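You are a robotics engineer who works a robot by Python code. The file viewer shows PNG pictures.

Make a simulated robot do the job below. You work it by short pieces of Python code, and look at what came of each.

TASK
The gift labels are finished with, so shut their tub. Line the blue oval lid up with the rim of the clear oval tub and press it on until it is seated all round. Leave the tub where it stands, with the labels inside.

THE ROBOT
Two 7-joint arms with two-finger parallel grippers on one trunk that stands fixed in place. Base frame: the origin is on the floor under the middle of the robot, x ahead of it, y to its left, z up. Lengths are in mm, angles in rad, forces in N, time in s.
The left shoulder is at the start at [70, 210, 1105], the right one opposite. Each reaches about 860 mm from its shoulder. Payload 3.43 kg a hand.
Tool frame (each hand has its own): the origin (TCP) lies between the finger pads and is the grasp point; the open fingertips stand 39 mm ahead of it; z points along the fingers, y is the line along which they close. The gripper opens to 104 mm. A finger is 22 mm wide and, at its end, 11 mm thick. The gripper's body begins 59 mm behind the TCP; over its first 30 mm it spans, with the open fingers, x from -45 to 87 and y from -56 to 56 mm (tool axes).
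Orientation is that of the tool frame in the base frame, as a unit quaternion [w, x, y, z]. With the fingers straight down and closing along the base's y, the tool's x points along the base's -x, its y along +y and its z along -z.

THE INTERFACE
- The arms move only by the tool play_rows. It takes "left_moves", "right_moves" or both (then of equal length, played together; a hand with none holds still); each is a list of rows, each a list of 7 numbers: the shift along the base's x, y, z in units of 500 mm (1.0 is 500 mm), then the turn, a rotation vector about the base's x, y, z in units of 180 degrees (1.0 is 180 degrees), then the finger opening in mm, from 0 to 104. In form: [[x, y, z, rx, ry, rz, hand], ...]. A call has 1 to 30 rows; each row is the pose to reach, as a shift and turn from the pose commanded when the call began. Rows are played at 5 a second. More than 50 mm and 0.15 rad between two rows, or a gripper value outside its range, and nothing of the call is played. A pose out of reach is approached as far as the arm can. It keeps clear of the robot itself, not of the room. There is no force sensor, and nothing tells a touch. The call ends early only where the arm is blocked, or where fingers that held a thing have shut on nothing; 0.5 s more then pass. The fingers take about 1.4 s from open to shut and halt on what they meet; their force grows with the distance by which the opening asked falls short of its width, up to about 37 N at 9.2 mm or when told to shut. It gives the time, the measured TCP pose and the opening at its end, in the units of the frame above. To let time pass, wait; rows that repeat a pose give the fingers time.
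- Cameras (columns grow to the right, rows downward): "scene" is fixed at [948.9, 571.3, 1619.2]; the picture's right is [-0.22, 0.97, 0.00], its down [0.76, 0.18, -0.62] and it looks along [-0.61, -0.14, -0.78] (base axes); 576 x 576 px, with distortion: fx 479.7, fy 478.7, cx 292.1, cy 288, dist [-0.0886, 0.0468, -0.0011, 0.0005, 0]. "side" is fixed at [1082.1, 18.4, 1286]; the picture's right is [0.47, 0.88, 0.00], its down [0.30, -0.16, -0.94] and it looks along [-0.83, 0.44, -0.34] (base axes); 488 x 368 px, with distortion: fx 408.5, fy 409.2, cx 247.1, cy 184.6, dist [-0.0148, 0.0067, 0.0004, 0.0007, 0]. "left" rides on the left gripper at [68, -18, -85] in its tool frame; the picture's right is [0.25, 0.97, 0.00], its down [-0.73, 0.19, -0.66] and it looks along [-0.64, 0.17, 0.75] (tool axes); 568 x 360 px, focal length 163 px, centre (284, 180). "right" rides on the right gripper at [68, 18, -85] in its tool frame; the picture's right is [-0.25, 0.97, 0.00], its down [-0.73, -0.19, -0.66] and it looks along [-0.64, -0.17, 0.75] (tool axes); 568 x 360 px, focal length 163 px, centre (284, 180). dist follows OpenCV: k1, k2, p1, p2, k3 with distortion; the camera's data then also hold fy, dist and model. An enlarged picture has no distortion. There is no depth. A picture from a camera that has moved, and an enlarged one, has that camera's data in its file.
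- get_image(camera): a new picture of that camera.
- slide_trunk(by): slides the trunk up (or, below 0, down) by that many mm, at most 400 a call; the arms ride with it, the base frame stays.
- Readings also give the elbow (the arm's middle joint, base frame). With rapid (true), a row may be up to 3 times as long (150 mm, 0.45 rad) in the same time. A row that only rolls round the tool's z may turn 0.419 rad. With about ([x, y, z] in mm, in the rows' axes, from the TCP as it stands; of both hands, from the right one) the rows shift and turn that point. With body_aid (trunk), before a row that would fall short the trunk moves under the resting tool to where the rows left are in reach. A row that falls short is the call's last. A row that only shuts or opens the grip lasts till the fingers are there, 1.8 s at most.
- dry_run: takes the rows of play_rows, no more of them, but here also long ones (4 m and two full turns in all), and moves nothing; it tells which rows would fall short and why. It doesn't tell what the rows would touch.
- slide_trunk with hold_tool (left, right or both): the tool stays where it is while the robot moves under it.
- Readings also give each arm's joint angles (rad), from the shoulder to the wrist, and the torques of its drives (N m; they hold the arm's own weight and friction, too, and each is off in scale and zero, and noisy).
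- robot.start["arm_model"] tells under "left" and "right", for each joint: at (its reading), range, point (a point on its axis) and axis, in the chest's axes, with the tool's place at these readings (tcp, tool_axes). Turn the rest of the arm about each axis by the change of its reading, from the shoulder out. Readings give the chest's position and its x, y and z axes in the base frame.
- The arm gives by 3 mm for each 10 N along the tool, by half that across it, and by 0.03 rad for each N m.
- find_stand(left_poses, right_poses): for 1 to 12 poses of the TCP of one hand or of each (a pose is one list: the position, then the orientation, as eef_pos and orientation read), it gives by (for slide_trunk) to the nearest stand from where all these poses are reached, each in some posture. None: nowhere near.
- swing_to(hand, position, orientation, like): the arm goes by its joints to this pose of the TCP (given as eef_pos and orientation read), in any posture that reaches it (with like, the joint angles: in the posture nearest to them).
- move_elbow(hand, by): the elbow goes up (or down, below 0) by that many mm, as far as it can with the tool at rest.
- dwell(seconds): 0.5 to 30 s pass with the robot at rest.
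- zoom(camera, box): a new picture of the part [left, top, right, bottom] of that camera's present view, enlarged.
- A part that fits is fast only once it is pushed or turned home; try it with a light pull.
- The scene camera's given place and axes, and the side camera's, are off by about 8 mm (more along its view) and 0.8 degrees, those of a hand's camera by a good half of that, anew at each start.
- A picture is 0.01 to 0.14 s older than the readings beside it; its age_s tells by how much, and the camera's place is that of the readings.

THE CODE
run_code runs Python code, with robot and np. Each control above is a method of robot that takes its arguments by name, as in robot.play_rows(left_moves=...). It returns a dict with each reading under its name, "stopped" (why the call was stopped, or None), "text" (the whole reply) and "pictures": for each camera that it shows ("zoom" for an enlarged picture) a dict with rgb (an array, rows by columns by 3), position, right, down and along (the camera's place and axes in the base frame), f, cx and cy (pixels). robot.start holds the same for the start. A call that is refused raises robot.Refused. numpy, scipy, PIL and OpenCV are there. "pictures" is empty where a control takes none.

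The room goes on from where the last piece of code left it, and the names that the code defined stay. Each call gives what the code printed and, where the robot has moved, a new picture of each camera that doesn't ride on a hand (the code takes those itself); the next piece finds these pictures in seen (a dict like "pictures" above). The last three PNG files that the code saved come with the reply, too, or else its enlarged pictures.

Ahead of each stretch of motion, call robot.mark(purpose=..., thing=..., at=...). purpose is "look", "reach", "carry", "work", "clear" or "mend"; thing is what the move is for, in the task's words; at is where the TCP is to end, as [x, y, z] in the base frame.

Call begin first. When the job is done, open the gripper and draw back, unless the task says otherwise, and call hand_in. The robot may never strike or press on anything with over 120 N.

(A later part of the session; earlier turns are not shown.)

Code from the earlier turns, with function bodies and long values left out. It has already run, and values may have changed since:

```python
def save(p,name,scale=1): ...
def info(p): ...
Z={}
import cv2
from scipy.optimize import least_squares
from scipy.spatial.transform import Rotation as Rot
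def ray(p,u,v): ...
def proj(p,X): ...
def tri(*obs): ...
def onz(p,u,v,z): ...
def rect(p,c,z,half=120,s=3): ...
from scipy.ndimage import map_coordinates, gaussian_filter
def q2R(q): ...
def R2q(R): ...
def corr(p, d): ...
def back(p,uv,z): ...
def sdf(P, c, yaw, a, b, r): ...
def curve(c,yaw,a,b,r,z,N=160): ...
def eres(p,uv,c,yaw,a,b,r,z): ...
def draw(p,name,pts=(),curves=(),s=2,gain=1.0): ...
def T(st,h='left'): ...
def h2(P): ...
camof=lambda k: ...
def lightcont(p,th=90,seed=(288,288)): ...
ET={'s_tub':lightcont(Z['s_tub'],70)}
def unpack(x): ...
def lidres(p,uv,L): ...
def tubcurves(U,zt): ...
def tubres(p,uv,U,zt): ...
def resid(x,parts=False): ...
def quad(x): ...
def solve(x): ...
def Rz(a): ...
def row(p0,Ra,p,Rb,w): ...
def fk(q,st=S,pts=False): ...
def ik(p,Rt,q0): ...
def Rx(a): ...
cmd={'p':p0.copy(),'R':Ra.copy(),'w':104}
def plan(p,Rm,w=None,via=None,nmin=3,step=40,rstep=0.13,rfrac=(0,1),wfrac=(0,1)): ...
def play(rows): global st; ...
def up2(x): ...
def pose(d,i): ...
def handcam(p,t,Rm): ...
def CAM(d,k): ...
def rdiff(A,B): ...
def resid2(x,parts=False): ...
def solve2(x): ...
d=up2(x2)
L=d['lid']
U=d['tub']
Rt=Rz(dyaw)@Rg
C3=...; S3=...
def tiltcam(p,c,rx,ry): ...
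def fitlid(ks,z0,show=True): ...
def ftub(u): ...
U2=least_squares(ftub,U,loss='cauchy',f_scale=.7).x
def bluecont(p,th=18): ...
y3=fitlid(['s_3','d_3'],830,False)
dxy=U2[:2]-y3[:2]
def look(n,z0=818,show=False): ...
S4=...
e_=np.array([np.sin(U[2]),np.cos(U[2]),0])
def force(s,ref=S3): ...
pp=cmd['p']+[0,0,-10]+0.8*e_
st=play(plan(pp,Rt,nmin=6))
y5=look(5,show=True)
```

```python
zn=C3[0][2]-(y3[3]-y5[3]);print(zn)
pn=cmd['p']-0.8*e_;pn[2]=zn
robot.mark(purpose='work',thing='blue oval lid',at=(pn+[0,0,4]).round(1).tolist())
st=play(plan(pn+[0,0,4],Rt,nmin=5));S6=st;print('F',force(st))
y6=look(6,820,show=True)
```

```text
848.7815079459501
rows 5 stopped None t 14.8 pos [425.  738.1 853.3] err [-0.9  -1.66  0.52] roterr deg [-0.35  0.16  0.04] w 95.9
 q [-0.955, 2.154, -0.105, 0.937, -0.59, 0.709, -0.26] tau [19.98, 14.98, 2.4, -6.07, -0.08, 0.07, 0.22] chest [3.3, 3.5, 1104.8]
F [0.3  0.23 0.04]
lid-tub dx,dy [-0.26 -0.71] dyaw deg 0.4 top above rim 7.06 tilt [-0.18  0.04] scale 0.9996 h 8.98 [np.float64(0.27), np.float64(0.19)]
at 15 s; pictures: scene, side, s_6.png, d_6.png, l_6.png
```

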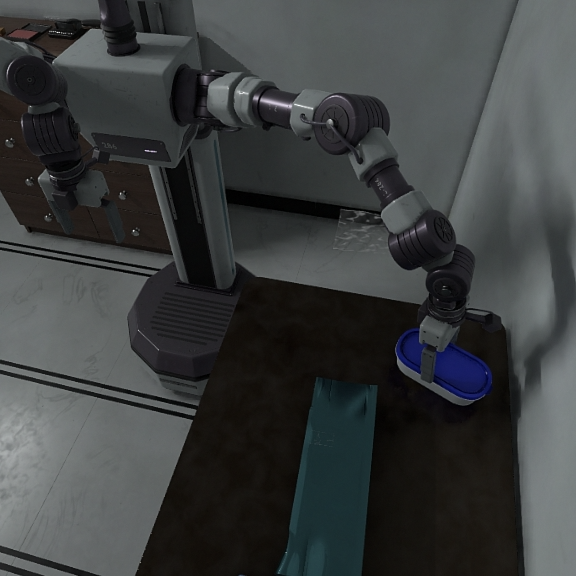

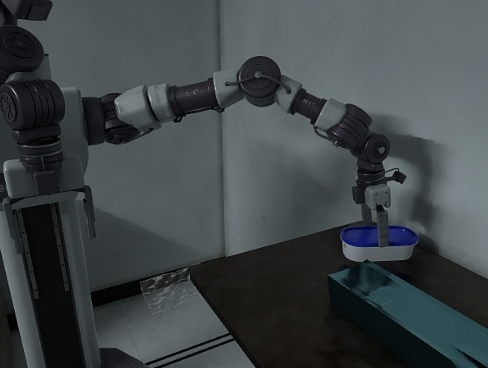

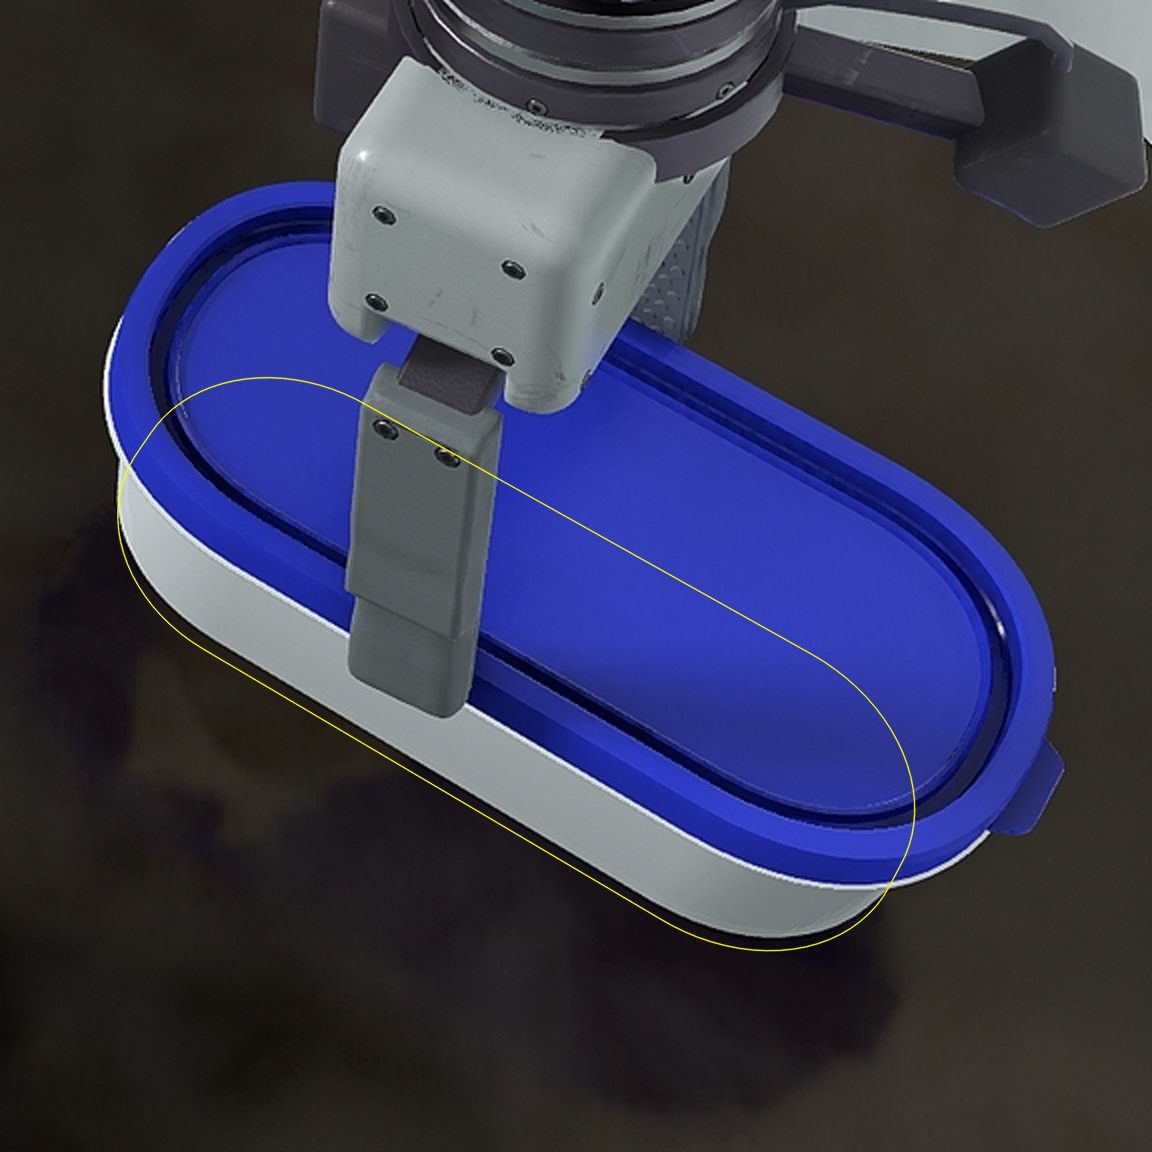

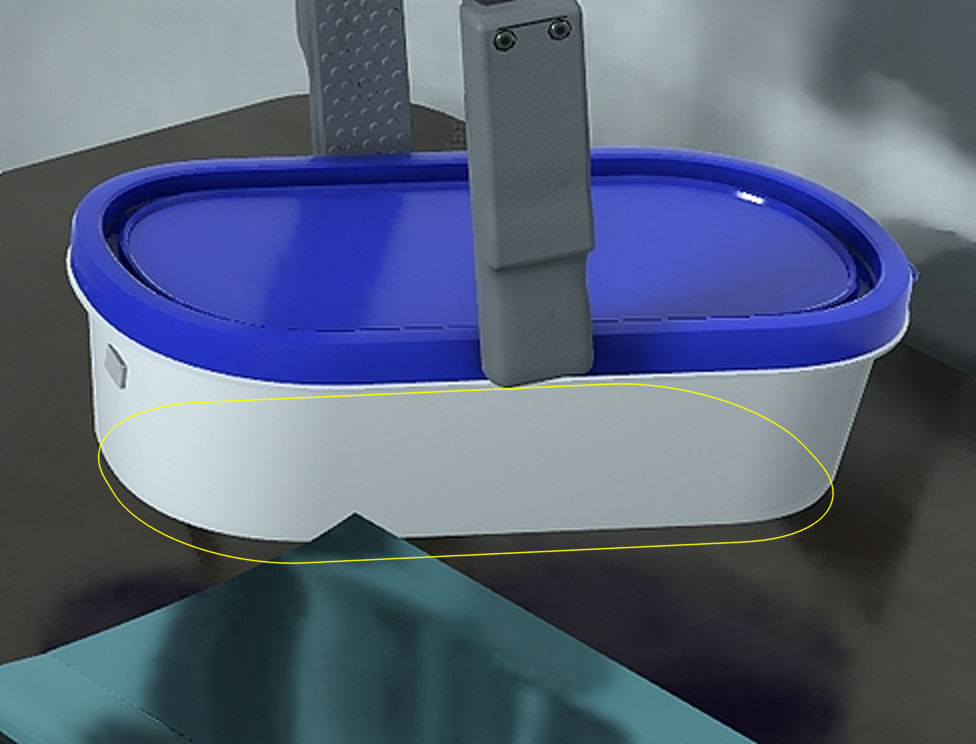

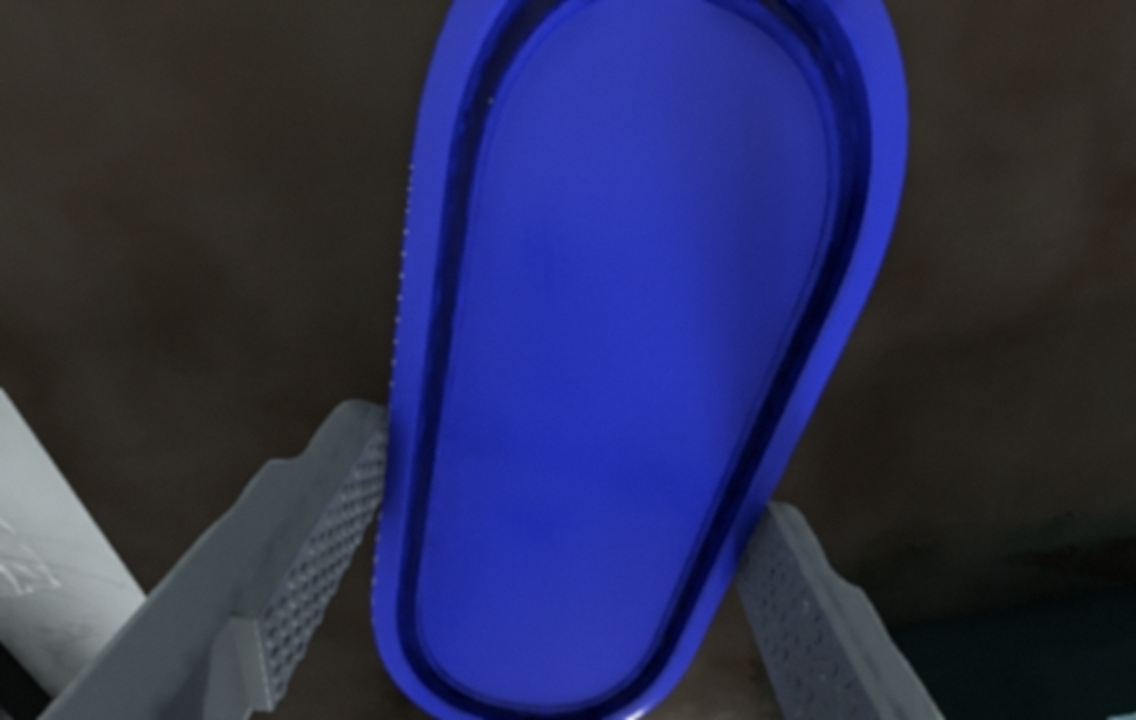

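```python
pd=cmd['p']+[0,0,-5.8]
robot.mark(purpose='carry',thing='clear oval tub with its lid',at=pd.round(1).tolist())
st=play(plan(pd,Rt,nmin=3));print('F',force(st))
pe=pd+[0,0,130]-70*e_
robot.mark(purpose='clear',thing='blue oval lid',at=pe.round(1).tolist())
cmd['w']=104
st=play([[0,0,0,0,0,0,104]]+plan(pe,Rt,104,via=[pd+[0,0,80]],step=30))
y7=look(7,816,show=False)
```

```text
rows 3 stopped None t 15.7 pos [425.8 737.2 848.7] err [-0.1  -2.56  1.72] roterr deg [-0.03  0.1   0.05] w 95.9
 q [-0.969, 2.152, -0.096, 0.937, -0.581, 0.698, -0.255] tau [18.51, 12.65, 2.38, -5.34, -0.03, 0.07, 0.27] chest [3.1, 3.2, 1104.9]
F [ 1.04  2.11 -5.76]
rows 8 stopped None t 18.1 pos [397.4 674.7 977. ] err [-0.59 -0.86  0.02] roterr deg [0.06 0.16 0.06] w 103.9
 q [-0.389, 2.281, -0.298, 1.342, -0.859, 0.63, -0.281] tau [16.64, 20.86, 4.81, -5.17, -0.04, 0.01, 0.13] chest [2.9, 3.3, 1104.8]
lid-tub dx,dy [ 0.06 -0.63] dyaw deg 0.37 top above rim 2.09 tilt [ 0.15 -0.06] scale 0.9995 h 8.98 [np.float64(0.15), np.float64(0.16)]
at 18 s; pictures: scene, side, s_7.png, d_7.png, l_7.png
```

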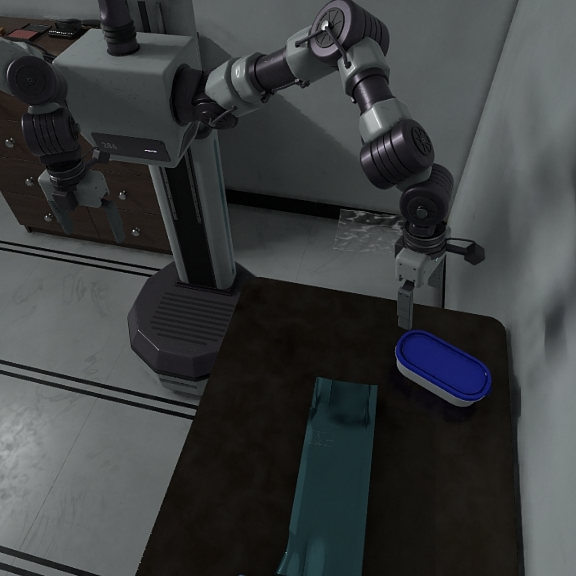

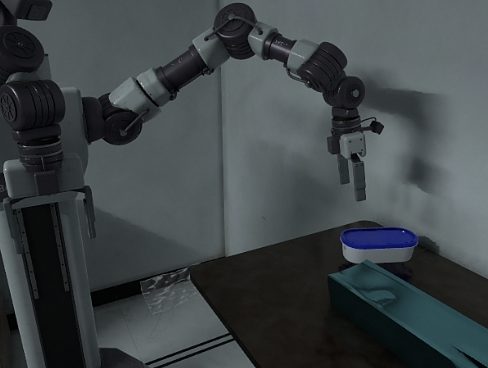

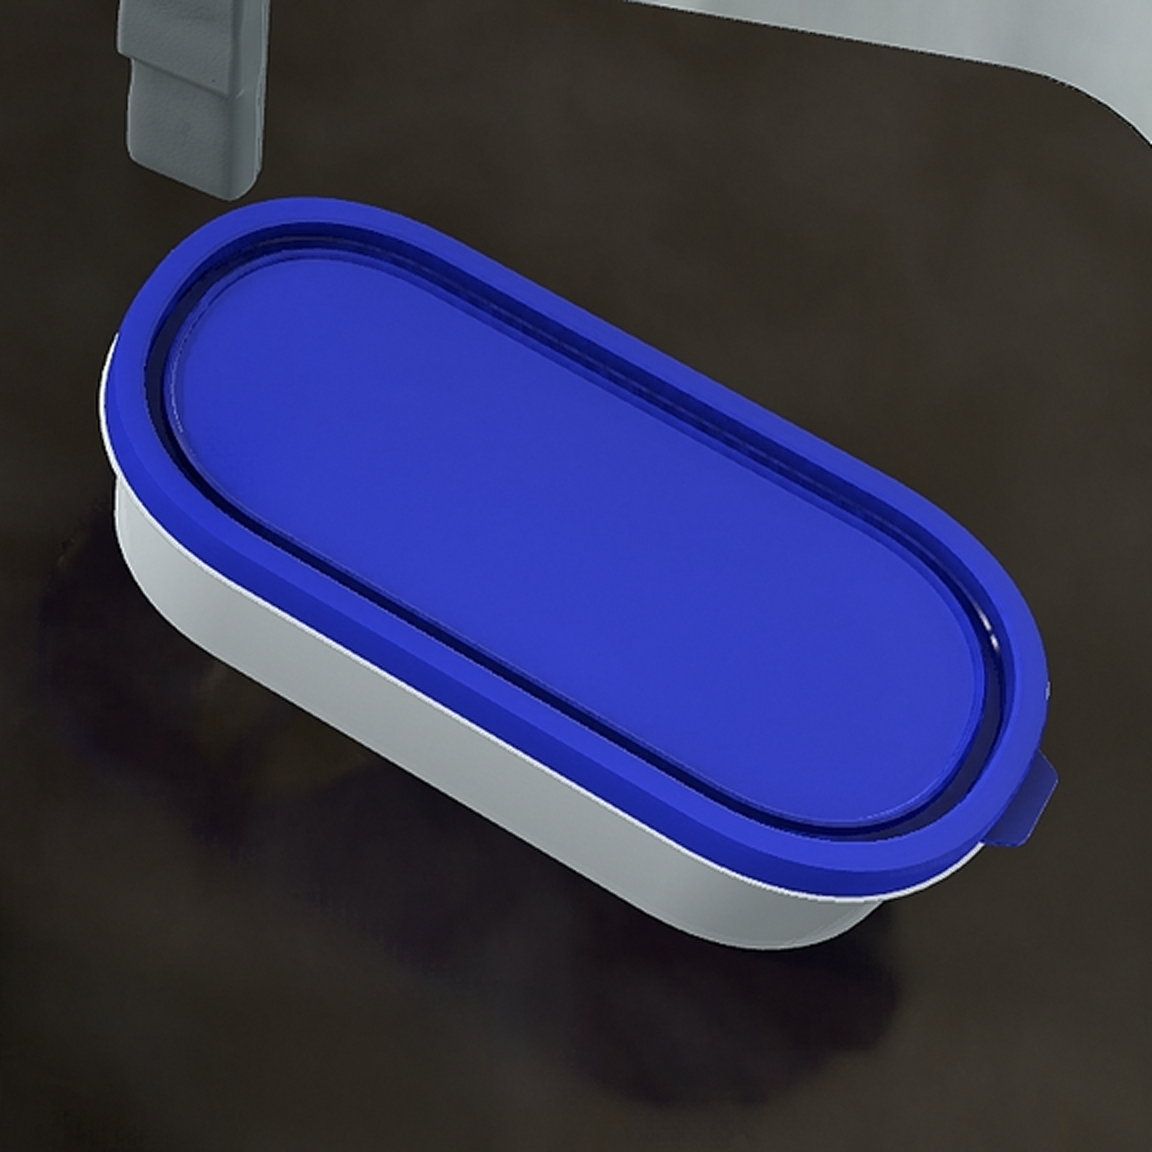

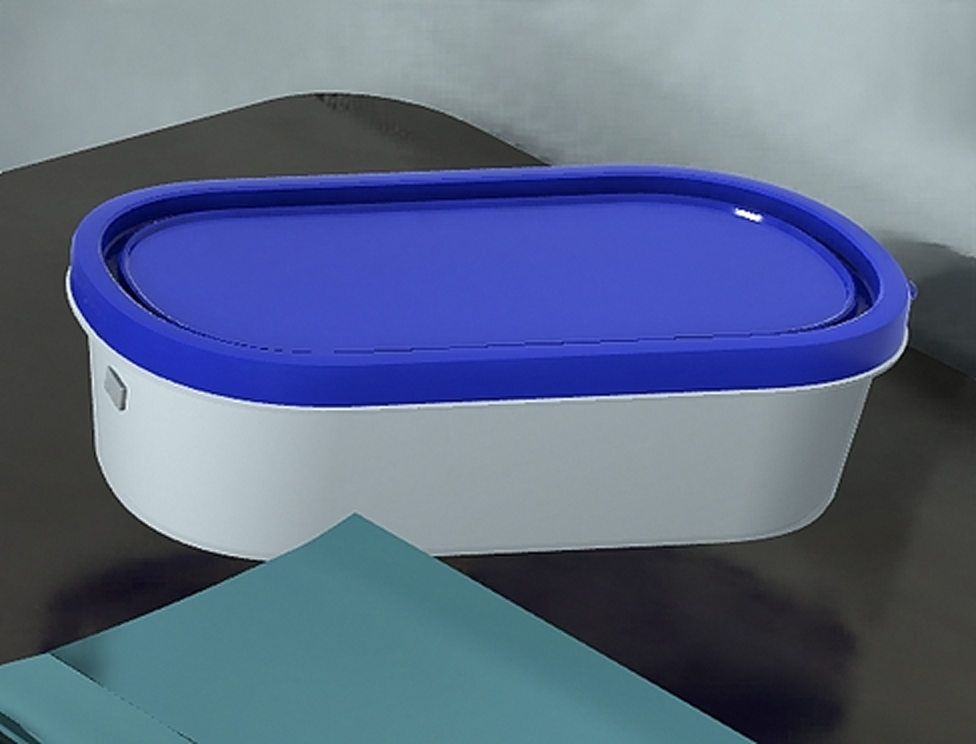

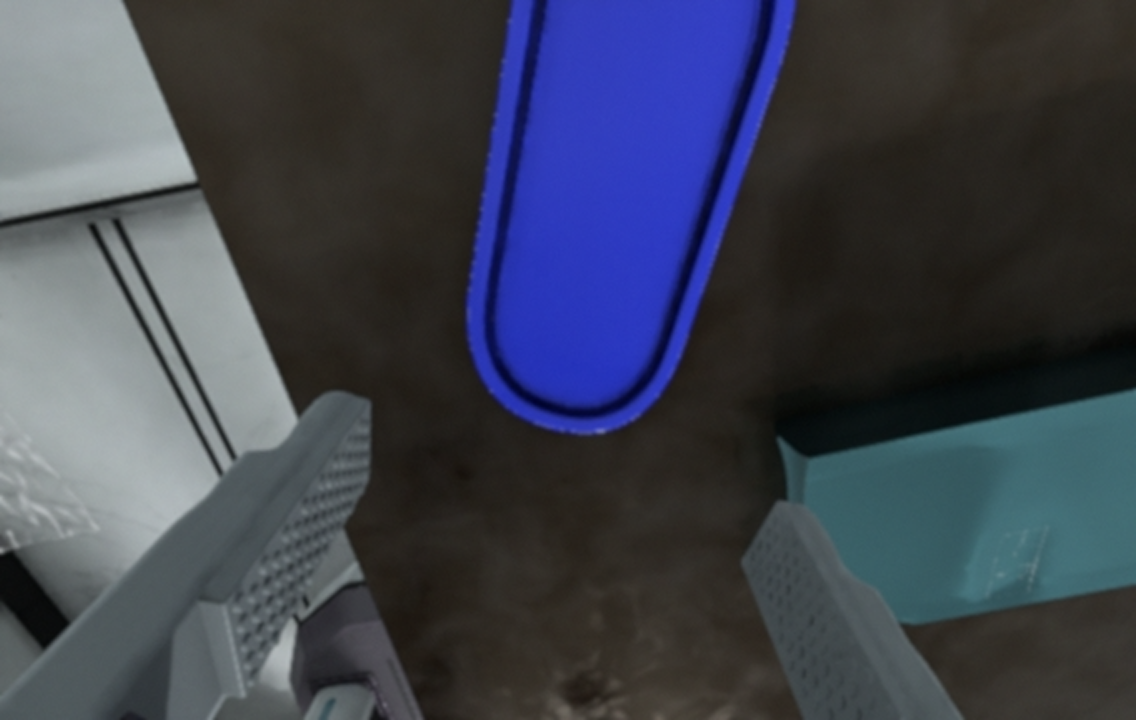

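Request:
hand_in()

```text
Handed in.
```

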